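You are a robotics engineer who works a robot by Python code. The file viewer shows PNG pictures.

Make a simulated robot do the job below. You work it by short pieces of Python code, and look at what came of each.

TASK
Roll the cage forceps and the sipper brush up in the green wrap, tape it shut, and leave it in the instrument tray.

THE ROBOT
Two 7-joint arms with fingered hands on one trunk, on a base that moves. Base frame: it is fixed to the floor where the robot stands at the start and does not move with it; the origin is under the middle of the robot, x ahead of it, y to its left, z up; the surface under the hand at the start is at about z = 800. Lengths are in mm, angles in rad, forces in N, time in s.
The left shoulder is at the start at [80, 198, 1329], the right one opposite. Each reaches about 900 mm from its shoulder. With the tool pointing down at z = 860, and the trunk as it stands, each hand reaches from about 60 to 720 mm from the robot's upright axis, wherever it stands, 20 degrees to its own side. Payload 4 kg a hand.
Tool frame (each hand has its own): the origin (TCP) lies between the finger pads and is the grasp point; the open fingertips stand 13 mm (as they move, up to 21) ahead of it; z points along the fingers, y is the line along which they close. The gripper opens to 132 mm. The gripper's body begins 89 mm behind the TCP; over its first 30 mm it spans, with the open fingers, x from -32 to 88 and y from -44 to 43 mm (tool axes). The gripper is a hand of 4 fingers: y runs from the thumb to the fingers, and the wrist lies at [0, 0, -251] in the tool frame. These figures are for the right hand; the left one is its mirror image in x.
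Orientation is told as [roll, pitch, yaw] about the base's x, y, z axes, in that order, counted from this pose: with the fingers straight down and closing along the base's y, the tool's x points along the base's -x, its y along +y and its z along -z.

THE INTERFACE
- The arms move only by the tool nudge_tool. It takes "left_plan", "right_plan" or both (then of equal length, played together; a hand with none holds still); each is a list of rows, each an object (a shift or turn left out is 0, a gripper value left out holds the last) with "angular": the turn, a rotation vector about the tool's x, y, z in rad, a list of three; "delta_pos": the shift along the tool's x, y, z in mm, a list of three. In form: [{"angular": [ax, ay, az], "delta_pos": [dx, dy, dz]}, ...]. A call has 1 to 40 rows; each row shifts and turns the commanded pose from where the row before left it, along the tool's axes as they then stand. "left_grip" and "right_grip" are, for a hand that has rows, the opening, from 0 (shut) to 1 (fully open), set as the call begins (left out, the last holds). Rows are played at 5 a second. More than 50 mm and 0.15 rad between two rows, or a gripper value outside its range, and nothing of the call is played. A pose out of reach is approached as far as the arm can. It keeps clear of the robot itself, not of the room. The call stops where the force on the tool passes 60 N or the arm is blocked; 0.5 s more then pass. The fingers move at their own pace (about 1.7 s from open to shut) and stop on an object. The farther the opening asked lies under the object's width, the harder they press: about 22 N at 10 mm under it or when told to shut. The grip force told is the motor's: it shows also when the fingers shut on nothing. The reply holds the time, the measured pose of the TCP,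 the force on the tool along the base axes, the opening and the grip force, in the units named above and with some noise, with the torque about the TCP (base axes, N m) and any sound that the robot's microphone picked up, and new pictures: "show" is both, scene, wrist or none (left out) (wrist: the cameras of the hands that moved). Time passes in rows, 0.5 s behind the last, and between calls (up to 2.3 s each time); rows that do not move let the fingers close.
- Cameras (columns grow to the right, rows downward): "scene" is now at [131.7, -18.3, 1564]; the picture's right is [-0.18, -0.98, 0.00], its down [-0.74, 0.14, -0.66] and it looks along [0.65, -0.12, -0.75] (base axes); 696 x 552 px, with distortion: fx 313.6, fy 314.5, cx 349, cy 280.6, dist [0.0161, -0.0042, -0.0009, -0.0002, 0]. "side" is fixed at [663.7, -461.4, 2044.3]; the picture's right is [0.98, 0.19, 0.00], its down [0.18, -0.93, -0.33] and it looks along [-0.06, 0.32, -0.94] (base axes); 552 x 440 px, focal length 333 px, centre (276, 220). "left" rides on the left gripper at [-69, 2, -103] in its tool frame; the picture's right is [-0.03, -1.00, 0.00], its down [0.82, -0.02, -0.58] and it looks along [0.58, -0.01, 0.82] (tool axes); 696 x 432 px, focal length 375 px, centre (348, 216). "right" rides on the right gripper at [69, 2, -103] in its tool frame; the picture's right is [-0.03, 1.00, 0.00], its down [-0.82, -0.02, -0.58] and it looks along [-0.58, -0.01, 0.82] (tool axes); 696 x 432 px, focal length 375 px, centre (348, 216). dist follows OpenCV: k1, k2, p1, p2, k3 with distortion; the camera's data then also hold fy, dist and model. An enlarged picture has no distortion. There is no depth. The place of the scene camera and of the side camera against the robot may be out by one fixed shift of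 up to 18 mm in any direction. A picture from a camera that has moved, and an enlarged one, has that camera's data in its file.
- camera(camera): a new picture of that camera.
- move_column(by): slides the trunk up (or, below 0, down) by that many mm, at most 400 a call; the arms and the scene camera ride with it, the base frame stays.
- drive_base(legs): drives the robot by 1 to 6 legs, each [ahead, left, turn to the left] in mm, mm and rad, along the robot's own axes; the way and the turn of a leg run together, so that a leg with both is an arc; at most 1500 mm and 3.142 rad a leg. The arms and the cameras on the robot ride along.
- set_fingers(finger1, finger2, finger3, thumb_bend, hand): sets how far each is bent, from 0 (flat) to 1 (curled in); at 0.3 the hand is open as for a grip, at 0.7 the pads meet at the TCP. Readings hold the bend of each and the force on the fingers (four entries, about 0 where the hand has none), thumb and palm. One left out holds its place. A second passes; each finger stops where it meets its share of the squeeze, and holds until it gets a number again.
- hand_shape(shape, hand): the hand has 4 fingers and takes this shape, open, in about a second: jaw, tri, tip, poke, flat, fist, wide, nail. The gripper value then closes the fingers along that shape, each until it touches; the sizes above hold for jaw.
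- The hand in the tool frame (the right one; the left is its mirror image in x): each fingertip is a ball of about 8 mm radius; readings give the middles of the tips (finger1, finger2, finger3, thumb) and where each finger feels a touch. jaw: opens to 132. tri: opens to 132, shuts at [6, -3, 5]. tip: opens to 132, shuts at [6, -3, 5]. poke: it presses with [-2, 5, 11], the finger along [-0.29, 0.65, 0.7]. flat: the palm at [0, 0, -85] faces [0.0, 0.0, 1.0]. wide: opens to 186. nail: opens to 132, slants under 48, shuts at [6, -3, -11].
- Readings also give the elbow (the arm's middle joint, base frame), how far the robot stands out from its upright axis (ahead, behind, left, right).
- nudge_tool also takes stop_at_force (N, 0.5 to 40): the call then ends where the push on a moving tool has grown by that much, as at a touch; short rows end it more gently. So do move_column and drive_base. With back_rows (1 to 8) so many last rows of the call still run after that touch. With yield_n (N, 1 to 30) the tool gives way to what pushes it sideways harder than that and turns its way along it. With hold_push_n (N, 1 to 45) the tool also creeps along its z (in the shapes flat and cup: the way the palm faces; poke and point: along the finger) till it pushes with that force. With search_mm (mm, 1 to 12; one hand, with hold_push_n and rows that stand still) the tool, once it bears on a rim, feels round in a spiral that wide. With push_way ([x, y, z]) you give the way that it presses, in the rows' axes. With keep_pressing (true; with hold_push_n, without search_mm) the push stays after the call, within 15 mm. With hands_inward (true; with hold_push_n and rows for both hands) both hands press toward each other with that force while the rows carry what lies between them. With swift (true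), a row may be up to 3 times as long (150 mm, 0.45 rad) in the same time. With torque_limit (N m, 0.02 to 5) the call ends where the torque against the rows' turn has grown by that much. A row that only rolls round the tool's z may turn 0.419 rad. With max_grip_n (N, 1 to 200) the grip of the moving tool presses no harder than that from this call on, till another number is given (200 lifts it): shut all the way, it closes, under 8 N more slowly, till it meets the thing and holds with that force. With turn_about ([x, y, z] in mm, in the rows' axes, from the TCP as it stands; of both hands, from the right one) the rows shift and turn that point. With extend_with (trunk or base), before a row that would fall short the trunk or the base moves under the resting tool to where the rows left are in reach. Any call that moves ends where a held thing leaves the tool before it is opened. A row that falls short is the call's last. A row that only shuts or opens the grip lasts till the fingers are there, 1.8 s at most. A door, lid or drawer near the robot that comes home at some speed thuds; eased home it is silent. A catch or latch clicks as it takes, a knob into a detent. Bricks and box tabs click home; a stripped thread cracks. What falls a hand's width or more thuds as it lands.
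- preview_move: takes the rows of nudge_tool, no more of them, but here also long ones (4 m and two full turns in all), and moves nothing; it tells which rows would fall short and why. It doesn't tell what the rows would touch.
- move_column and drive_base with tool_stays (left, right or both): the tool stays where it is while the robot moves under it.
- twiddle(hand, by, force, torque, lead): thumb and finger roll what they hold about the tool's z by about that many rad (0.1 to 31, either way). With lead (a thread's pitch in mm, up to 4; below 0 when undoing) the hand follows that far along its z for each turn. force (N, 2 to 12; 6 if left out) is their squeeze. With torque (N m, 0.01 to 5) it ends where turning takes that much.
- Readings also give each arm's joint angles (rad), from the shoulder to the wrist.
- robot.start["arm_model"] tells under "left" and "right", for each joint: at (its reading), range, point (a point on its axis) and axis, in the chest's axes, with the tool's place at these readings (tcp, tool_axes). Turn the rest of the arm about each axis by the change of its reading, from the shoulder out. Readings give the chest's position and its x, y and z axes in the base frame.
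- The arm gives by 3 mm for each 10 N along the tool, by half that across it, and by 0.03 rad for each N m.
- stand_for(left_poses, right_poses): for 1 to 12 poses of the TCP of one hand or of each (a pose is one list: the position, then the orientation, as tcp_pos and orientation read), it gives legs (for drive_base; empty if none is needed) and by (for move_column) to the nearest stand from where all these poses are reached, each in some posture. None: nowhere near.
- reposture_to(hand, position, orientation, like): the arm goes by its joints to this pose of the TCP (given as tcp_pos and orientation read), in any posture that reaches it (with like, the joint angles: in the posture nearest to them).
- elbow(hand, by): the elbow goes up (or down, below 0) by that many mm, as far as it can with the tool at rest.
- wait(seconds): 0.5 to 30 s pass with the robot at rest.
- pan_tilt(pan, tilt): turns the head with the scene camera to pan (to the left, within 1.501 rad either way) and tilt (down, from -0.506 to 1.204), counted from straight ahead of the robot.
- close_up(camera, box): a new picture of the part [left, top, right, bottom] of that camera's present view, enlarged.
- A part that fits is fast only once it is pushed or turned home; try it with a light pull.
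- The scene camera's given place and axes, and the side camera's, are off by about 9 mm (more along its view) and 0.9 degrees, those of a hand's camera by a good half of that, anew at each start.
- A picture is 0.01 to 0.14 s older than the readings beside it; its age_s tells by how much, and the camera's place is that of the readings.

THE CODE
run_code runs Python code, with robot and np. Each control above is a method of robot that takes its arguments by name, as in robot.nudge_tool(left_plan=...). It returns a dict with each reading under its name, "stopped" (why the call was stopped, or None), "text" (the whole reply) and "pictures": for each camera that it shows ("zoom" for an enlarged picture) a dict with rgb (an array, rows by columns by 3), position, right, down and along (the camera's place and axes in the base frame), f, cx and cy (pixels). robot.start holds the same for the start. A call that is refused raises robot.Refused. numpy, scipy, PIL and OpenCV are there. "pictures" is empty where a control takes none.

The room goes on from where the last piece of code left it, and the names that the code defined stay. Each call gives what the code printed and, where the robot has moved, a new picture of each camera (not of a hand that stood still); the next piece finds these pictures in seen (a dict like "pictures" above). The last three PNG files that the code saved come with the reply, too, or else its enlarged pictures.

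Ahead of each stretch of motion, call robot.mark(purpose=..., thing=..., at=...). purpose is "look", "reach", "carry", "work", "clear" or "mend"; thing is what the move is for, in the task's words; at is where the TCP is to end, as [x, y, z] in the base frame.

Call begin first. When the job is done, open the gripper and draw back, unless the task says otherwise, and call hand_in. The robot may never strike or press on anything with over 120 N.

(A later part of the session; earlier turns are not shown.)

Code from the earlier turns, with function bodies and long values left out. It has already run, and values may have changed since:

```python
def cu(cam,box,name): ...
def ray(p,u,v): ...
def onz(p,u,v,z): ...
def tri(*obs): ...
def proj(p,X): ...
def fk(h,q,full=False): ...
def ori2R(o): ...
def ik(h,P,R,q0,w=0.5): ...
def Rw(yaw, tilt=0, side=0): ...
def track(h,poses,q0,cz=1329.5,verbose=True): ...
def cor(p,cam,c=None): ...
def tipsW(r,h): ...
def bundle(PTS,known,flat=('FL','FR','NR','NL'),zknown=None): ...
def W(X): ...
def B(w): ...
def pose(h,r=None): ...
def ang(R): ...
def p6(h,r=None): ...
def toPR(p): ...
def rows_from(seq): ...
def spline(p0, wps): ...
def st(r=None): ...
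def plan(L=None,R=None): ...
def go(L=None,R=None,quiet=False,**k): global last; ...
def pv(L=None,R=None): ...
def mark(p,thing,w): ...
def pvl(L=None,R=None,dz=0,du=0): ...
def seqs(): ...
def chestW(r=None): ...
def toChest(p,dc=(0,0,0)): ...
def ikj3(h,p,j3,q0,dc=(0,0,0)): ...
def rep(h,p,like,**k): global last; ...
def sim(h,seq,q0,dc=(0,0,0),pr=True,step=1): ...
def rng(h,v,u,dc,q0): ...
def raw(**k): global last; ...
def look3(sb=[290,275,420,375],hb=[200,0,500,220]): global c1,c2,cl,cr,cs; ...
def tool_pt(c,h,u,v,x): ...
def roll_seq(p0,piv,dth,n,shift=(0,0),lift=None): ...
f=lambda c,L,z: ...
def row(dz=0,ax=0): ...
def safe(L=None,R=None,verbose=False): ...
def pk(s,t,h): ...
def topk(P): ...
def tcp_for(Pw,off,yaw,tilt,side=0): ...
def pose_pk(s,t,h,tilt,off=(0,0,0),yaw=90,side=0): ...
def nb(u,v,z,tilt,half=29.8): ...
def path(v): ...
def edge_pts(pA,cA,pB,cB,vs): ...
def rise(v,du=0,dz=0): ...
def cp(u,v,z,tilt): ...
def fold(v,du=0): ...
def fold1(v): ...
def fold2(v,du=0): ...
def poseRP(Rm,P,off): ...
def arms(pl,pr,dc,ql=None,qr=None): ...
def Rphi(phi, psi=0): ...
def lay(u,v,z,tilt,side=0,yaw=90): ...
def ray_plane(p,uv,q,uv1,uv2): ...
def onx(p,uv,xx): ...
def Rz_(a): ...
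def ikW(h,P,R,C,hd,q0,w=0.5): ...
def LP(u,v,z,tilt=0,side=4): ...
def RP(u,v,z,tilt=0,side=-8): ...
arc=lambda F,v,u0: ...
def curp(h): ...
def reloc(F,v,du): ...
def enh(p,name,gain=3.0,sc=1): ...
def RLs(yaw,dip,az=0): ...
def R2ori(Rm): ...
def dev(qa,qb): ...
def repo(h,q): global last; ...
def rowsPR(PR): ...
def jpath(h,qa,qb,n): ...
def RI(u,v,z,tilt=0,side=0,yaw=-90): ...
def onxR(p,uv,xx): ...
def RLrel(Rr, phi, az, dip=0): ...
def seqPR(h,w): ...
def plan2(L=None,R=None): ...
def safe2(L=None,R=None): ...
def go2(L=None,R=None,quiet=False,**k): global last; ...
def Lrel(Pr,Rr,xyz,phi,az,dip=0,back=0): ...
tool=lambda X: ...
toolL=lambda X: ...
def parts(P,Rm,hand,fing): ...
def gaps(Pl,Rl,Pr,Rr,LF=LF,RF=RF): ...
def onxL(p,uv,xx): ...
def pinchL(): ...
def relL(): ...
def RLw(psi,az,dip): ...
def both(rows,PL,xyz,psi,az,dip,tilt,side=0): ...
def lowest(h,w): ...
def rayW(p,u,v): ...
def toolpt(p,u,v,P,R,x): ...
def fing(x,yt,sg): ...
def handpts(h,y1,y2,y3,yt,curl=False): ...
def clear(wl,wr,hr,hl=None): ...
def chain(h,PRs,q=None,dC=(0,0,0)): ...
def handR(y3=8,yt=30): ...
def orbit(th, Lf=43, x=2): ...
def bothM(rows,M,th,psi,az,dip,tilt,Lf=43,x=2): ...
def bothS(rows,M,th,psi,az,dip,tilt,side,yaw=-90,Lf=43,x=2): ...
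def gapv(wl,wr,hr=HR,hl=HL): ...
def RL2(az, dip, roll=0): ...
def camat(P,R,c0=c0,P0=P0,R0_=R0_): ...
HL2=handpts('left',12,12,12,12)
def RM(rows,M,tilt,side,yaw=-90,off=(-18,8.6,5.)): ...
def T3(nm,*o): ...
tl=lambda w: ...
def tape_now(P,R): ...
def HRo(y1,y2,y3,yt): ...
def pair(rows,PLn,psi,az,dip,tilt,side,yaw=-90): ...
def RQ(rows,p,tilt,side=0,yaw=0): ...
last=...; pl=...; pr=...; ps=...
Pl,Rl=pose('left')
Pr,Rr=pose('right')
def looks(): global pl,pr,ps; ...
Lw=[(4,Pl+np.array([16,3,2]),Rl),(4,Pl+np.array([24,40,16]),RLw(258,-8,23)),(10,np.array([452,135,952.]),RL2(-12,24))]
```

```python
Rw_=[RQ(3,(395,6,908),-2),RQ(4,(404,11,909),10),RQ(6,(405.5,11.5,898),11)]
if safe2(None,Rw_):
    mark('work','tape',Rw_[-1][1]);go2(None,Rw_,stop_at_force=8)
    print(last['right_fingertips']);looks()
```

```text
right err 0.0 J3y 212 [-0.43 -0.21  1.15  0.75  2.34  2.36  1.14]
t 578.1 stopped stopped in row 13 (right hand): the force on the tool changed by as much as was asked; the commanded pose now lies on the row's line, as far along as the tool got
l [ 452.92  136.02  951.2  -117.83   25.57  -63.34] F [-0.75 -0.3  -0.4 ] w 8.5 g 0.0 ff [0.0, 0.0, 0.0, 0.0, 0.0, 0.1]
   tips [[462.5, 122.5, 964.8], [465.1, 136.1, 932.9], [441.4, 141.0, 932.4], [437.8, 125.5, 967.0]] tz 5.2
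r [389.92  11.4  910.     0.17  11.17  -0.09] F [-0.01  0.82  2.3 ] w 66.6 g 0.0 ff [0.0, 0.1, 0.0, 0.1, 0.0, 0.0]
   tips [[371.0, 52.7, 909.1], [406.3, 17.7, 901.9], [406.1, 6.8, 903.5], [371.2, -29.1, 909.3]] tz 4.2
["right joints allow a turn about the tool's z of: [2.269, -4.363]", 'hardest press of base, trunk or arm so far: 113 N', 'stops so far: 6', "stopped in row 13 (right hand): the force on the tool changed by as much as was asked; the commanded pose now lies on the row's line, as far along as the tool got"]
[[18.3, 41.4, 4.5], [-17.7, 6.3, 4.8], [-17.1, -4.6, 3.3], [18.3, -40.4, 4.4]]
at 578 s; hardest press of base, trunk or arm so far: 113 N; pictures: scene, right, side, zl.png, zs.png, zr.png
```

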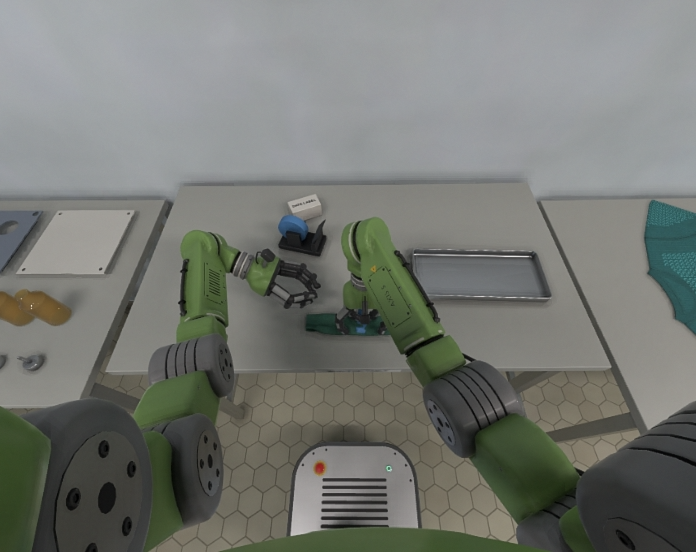

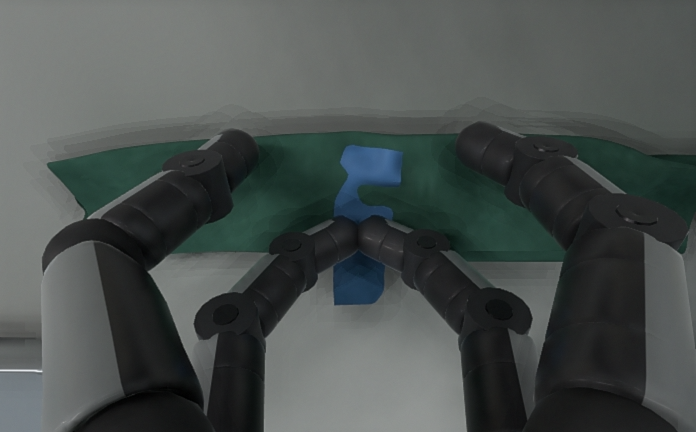

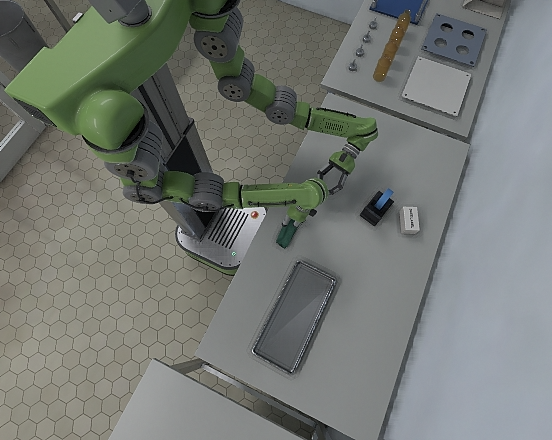

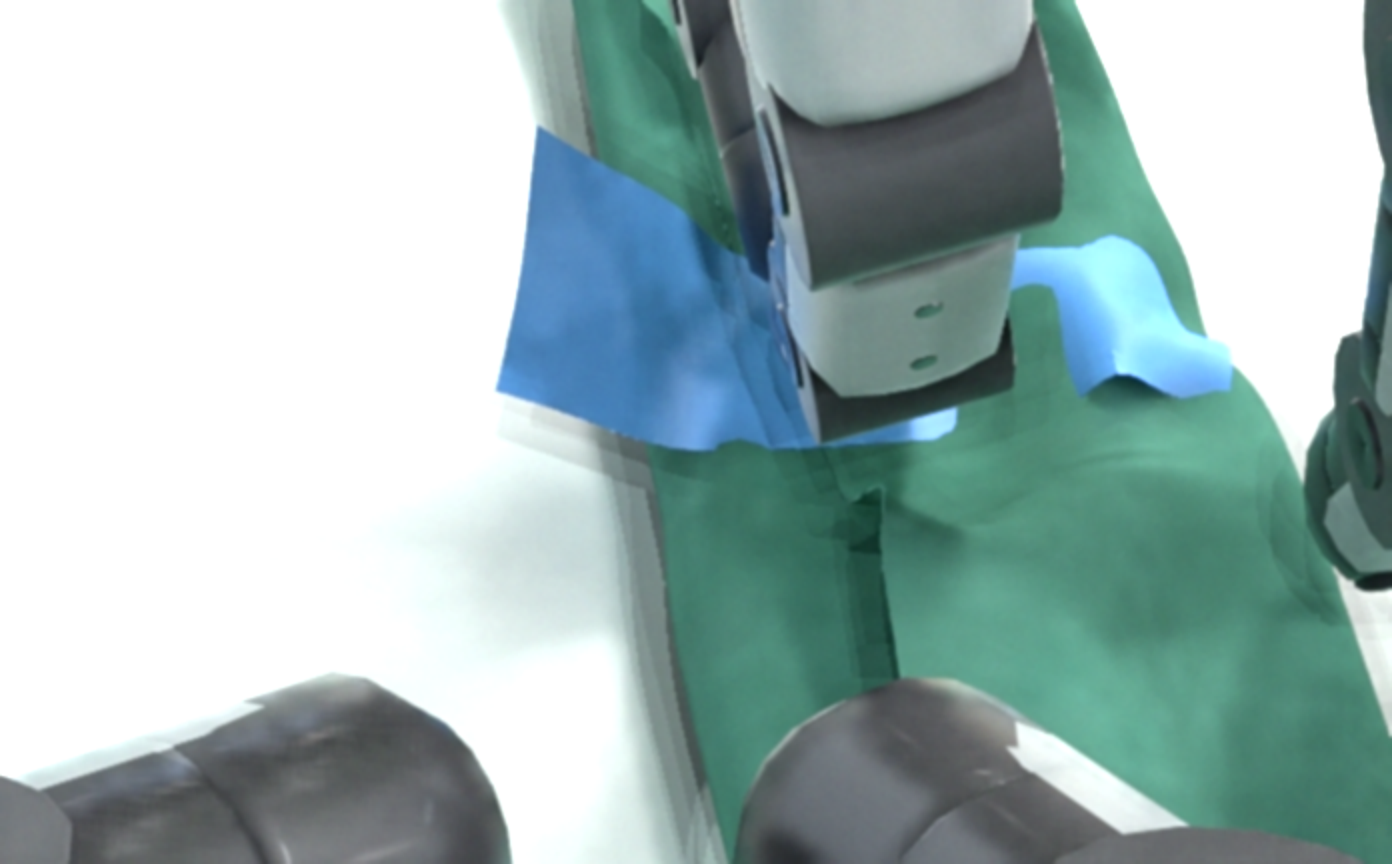

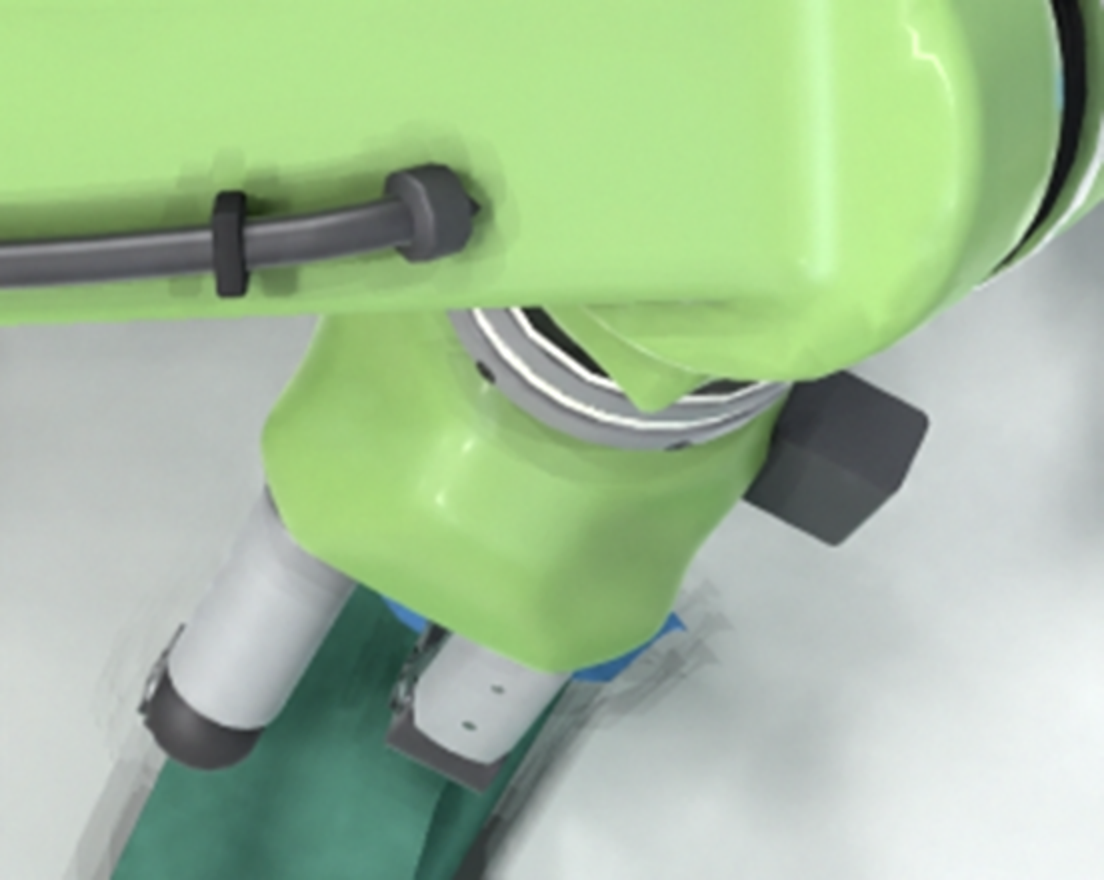

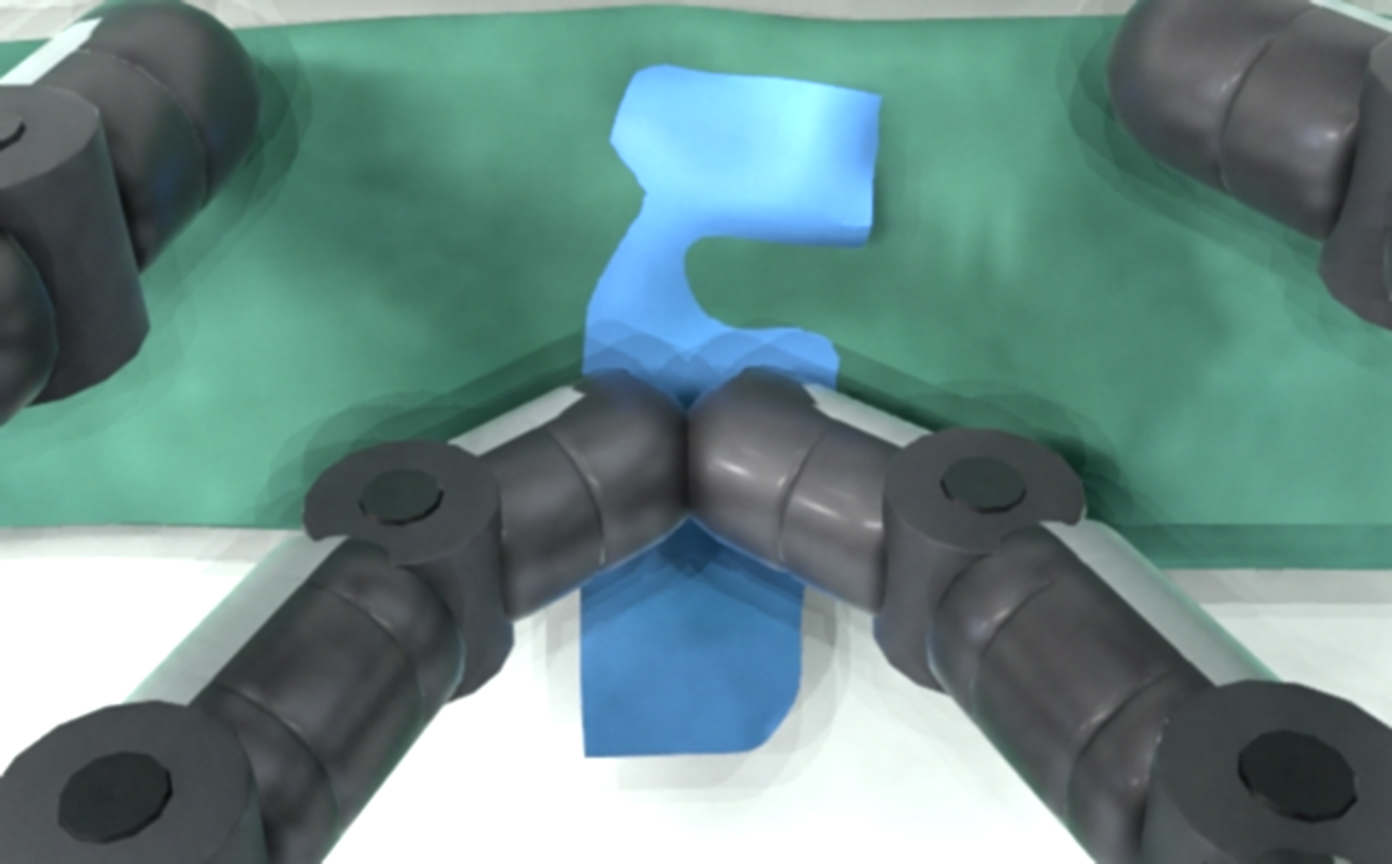

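```python
Rw_=[RQ(2,(407,11.5,908),12),RQ(3,(416,11.5,907),16),RQ(8,(416.5,11.5,892),17)]
if safe2(None,Rw_):
    mark('work','tape',Rw_[-1][1]);go2(None,Rw_,stop_at_force=8)
    print(last['right_fingertips']);looks()
```

```text
right err 0.0 J3y 200 [-0.4  -0.04  1.06  0.6   2.34  2.42  1.07]
t 581.2 stopped stopped in row 13 (right hand): the force on the tool changed by as much as was asked; the commanded pose now lies on the row's line, as far along as the tool got
l [ 452.92  136.02  951.2  -117.83   25.57  -63.34] F [0.56 0.25 0.2 ] w 8.5 g 0.0 ff [0.0, 0.1, 0.0, 0.1, 0.1, 0.1]
   tips [[462.5, 122.5, 964.8], [465.1, 136.1, 932.9], [441.4, 141.0, 932.4], [437.8, 125.5, 967.0]] tz 5.2
r [403.11   9.59 910.8   -0.05  16.73   0.3 ] F [ 0.11 -1.21  0.8 ] w 66.6 g 0.3 ff [0.0, 0.8, 0.0, 0.0, 0.0, 0.1]
   tips [[384.4, 51.0, 912.0], [418.7, 15.9, 901.1], [418.5, 5.0, 902.7], [384.2, -30.8, 911.7]] tz 4.2
["right joints allow a turn about the tool's z of: [2.269, -4.189]", 'hardest press of base, trunk or arm so far: 113 N', 'stops so far: 6', "stopped in row 13 (right hand): the force on the tool changed by as much as was asked; the commanded pose now lies on the row's line, as far along as the tool got"]
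[[18.3, 41.4, 4.5], [-17.7, 6.3, 4.8], [-17.1, -4.6, 3.3], [18.3, -40.4, 4.4]]
at 582 s; hardest press of base, trunk or arm so far: 113 N; pictures: scene, right, side, zl.png, zs.png, zr.png
```

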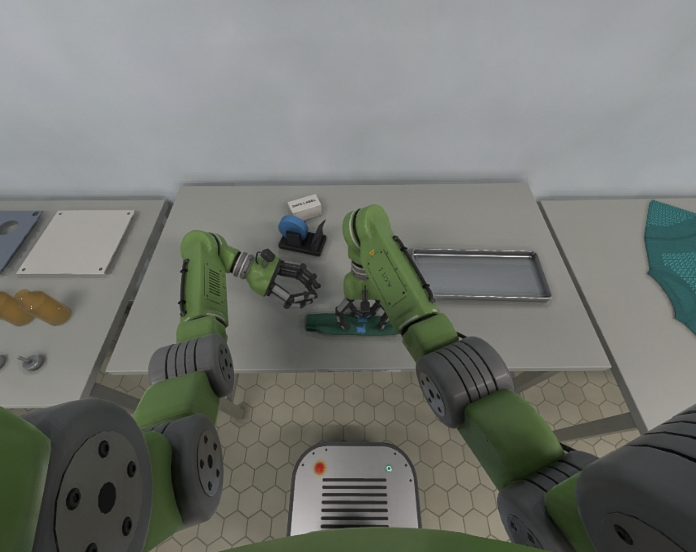

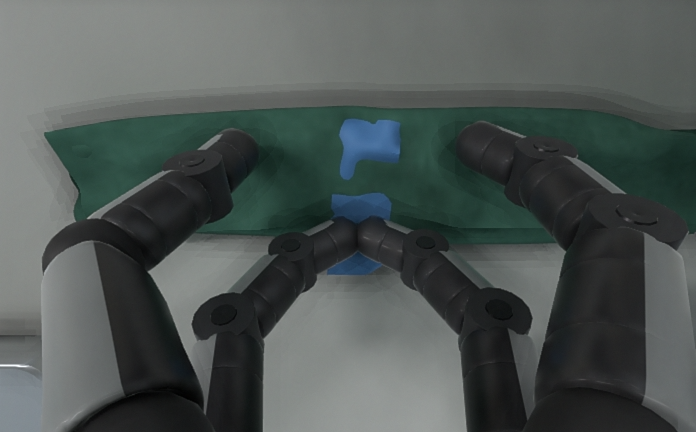

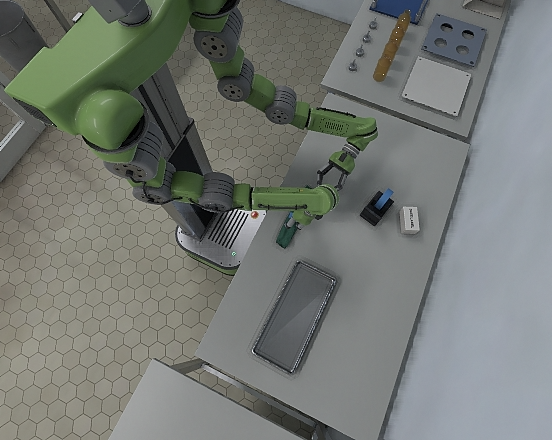

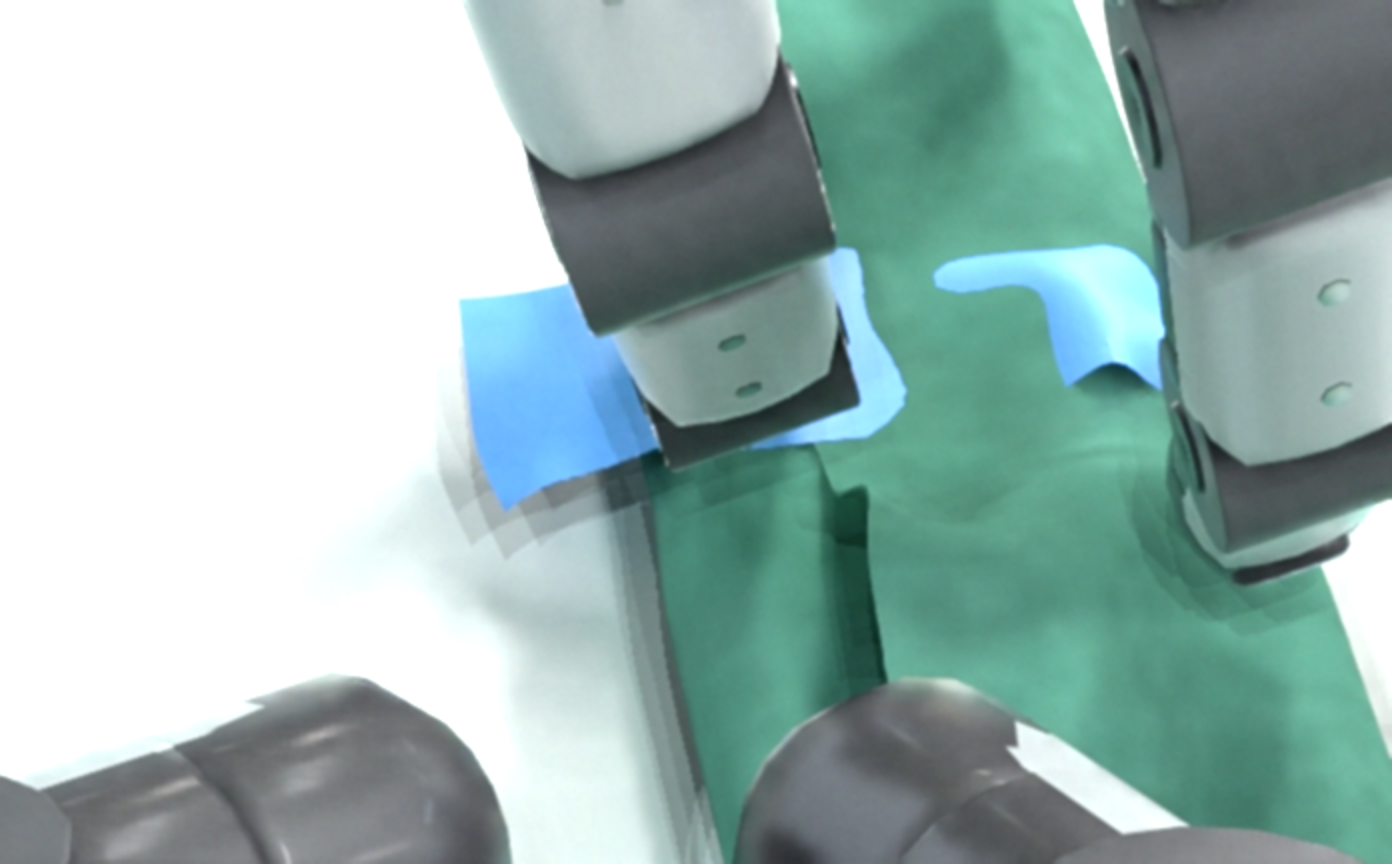

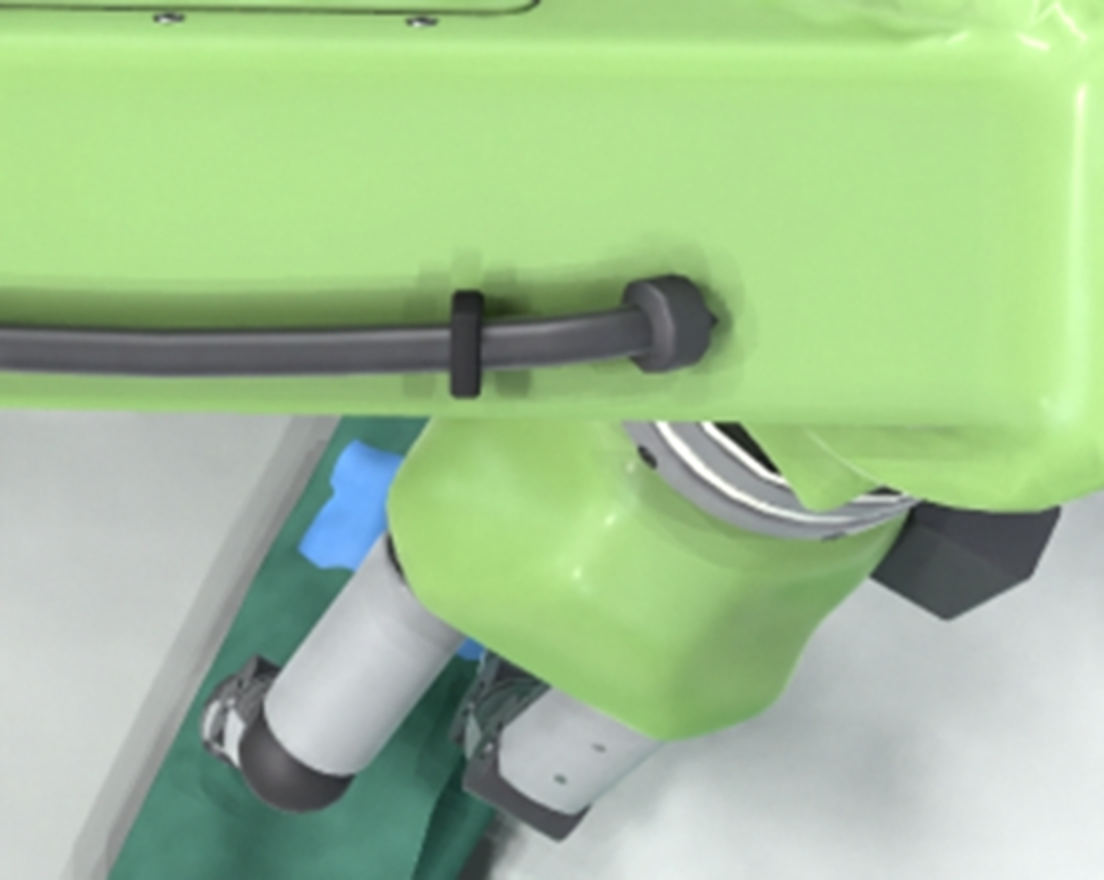

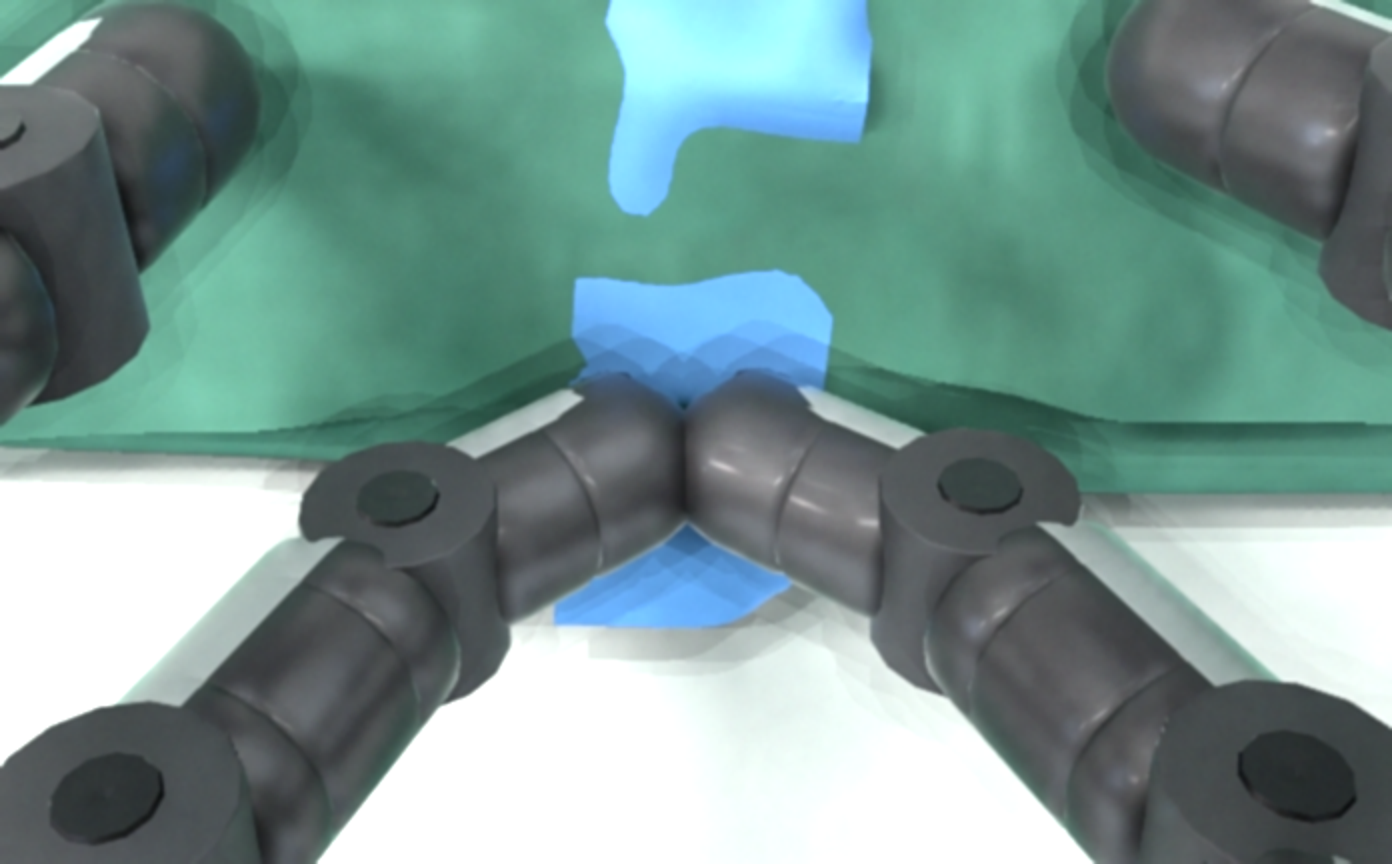

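```python
Rw_=[RQ(2,(420,11,904),17.5),RQ(3,(425,11,899.5),19),RQ(3,(429,11,895.5),20),RQ(3,(430,11,892),21),RQ(3,(426.5,11,892),21)]
if safe2(None,Rw_):
    mark('work','tape',Rw_[-1][1]);go2(None,Rw_,stop_at_force=7)
    print(last['right_fingertips']);looks()
```

```text
right err 0.0 J3y 190 [-0.38  0.1   0.98  0.49  2.33  2.46  1.02]
t 584.9 stopped None
l [ 452.99  136.14  951.2  -117.96   25.68  -63.44] F [0.28 0.9  0.1 ] w 8.5 g 0.1 ff [0.1, 0.0, 0.0, 0.0, 0.1, 0.0]
   tips [[462.5, 122.7, 964.8], [465.2, 136.1, 932.9], [441.5, 141.1, 932.4], [437.8, 125.7, 967.0]] tz 5.2
r [410.77  12.31 902.2   -0.16  20.91  -0.17] F [ 1.   -0.26 -0.2 ] w 66.6 g 0.0 ff [0.1, 0.1, 0.0, 0.0, 0.0, 0.2]
   tips [[392.1, 53.8, 904.4], [426.6, 19.3, 892.5], [425.6, 7.7, 893.0], [392.0, -28.0, 904.8]] tz 3.9
["right joints allow a turn about the tool's z of: [2.269, -4.189]", 'hardest press of base, trunk or arm so far: 113 N', 'stops so far: 6']
[[18.3, 41.4, 4.5], [-18.2, 7.0, 3.4], [-17.1, -4.6, 3.3], [18.3, -40.4, 4.4]]
at 585 s; hardest press of base, trunk or arm so far: 113 N; pictures: scene, right, side, zl.png, zs.png, zr.png
```

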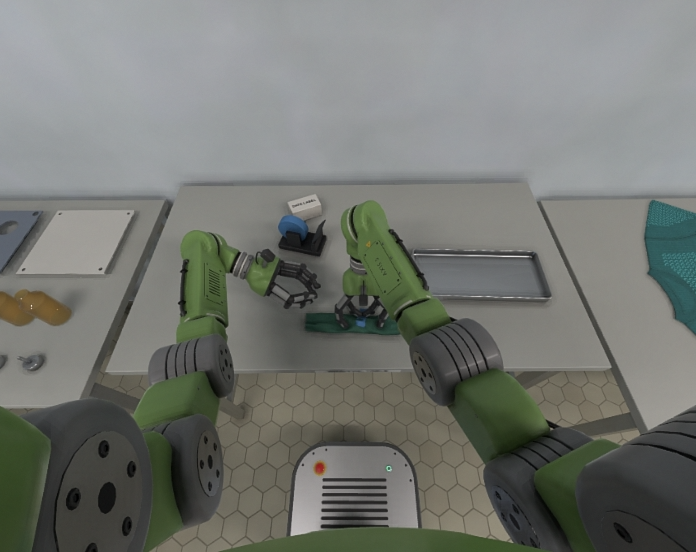

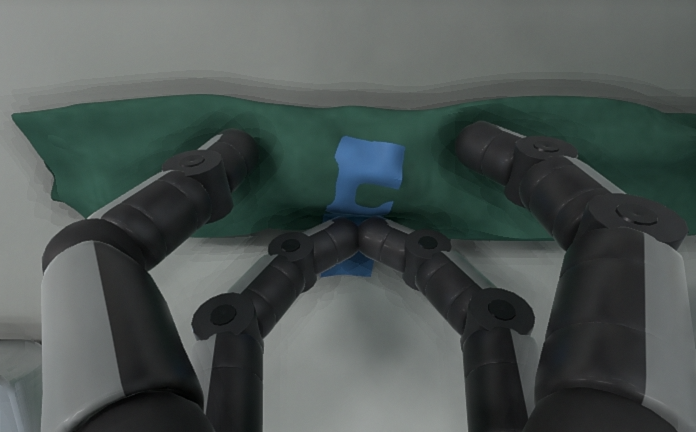

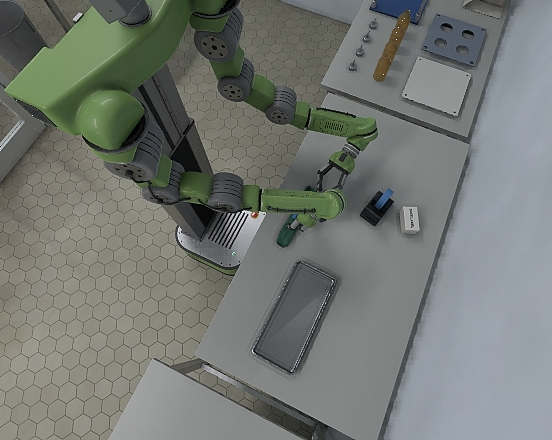

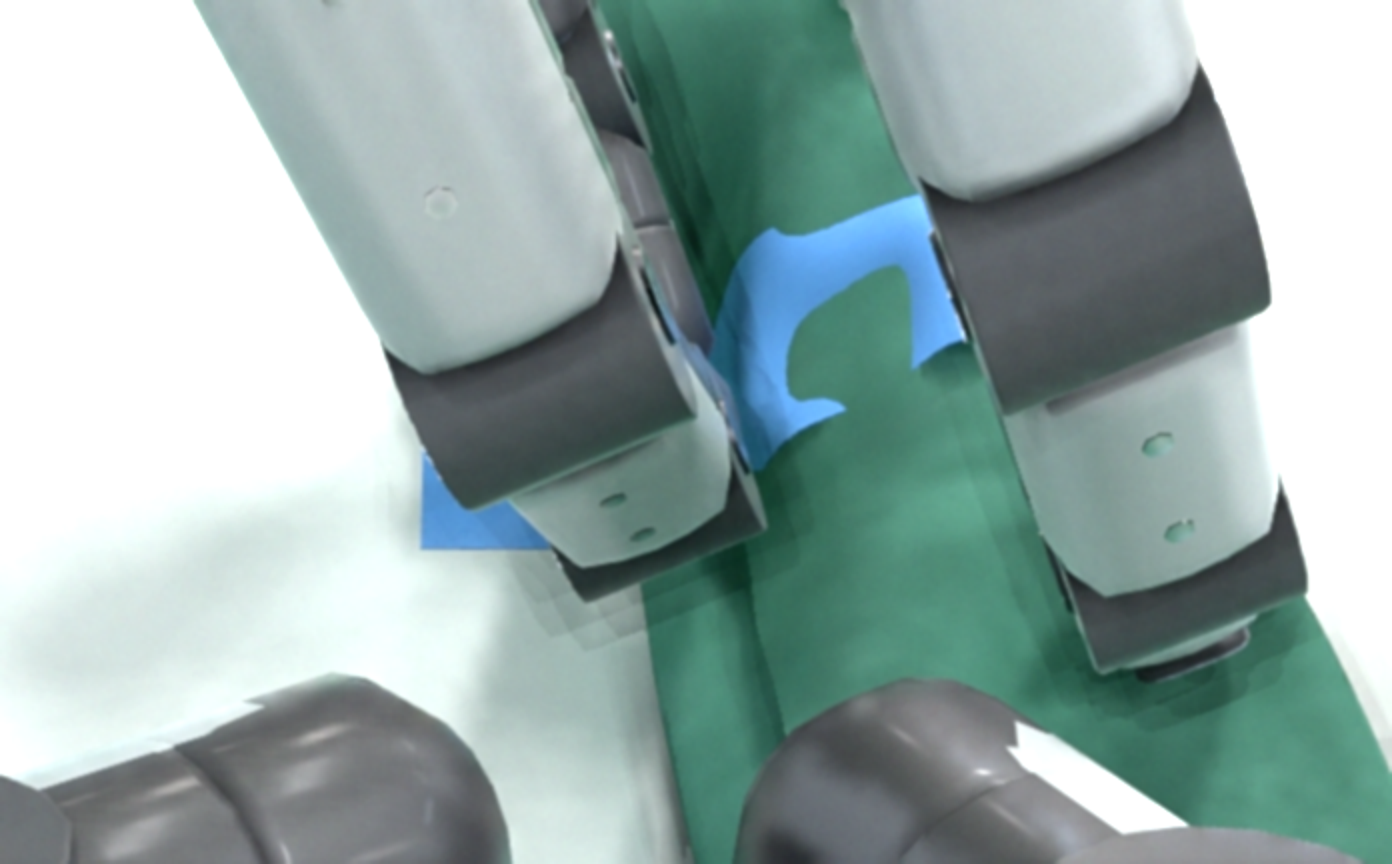

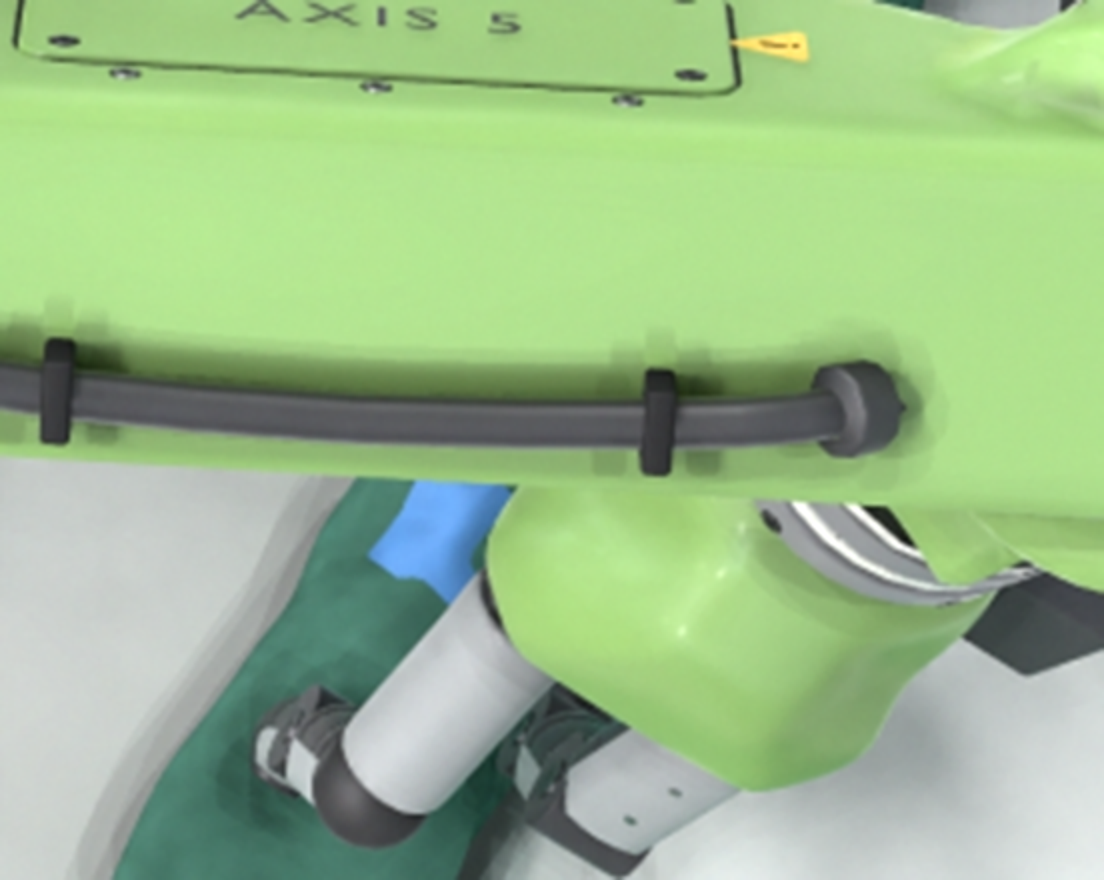

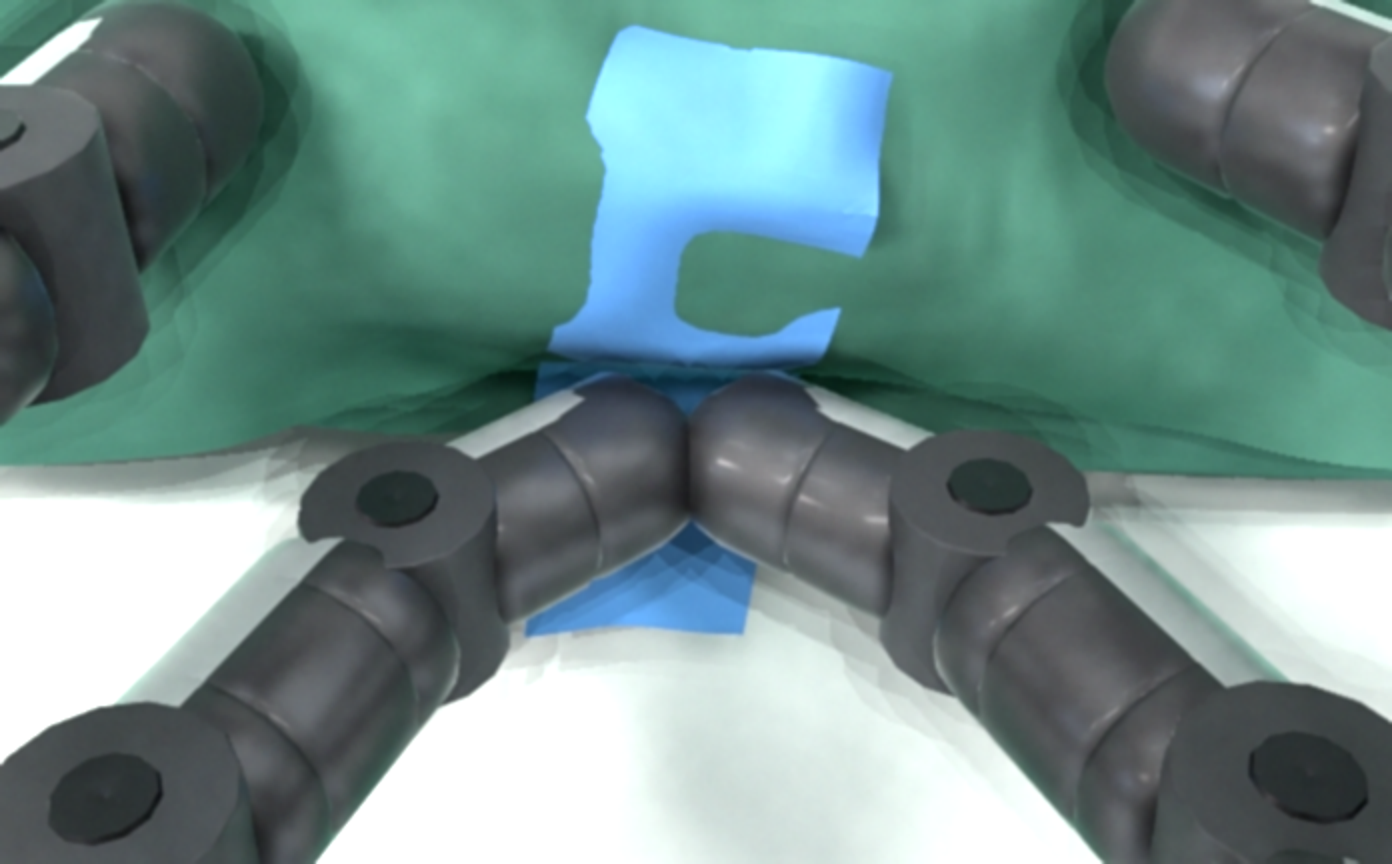

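```python
Rw_=[RQ(3,(428,11,906),20),RQ(5,(432,11,935),10)]
if safe2(None,Rw_):
    mark('clear','tape',Rw_[-1][1]);go2(None,Rw_)
    pl=cu('left',[290,50,450,170],'zl');enh(pl,'zl',2.4,2)
    pr=cu('right',[260,90,470,260],'zr');enh(pr,'zr',2.0,2)
    ps=cu('scene',[335,300,390,345],'zs');enh(ps,'zs',1.8,1)
```

```text
right err 0.0 J3y 192 [-0.41 -0.15  1.21  0.69  2.26  2.46  1.05]
t 586.2 stopped stopped in row 4 (right hand): the held thing left the tool; the commanded pose is now the measured one
l [ 452.87  136.21  951.2  -117.76   25.44  -63.37] F [-0.16 -0.56  0.1 ] w 8.5 g 0.1 ff [0.0, 0.0, 0.0, 0.0, 0.1, 0.0]
   tips [[462.4, 122.7, 964.8], [465.1, 136.3, 932.9], [441.4, 141.2, 932.4], [437.7, 125.7, 967.0]] tz 5.2
r [410.81  10.57 910.7   -0.27  20.57  -0.07] F [-0.66  0.14 -0.2 ] w 66.6 g 0.0 ff [0.0, 0.0, 0.0, 0.0, 0.0, 0.1]
   tips [[392.3, 52.0, 912.8], [426.7, 17.5, 901.1], [425.6, 5.9, 901.6], [392.0, -29.8, 913.1]] tz 3.9
["right joints allow a turn about the tool's z of: [2.269, -4.189]", 'hardest press of base, trunk or arm so far: 113 N', 'stops so far: 6', 'stopped in row 4 (right hand): the held thing left the tool; the commanded pose is now the measured one']
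at 586 s; hardest press of base, trunk or arm so far: 113 N; pictures: scene, right, side, zl.png, zr.png, zs.png
```

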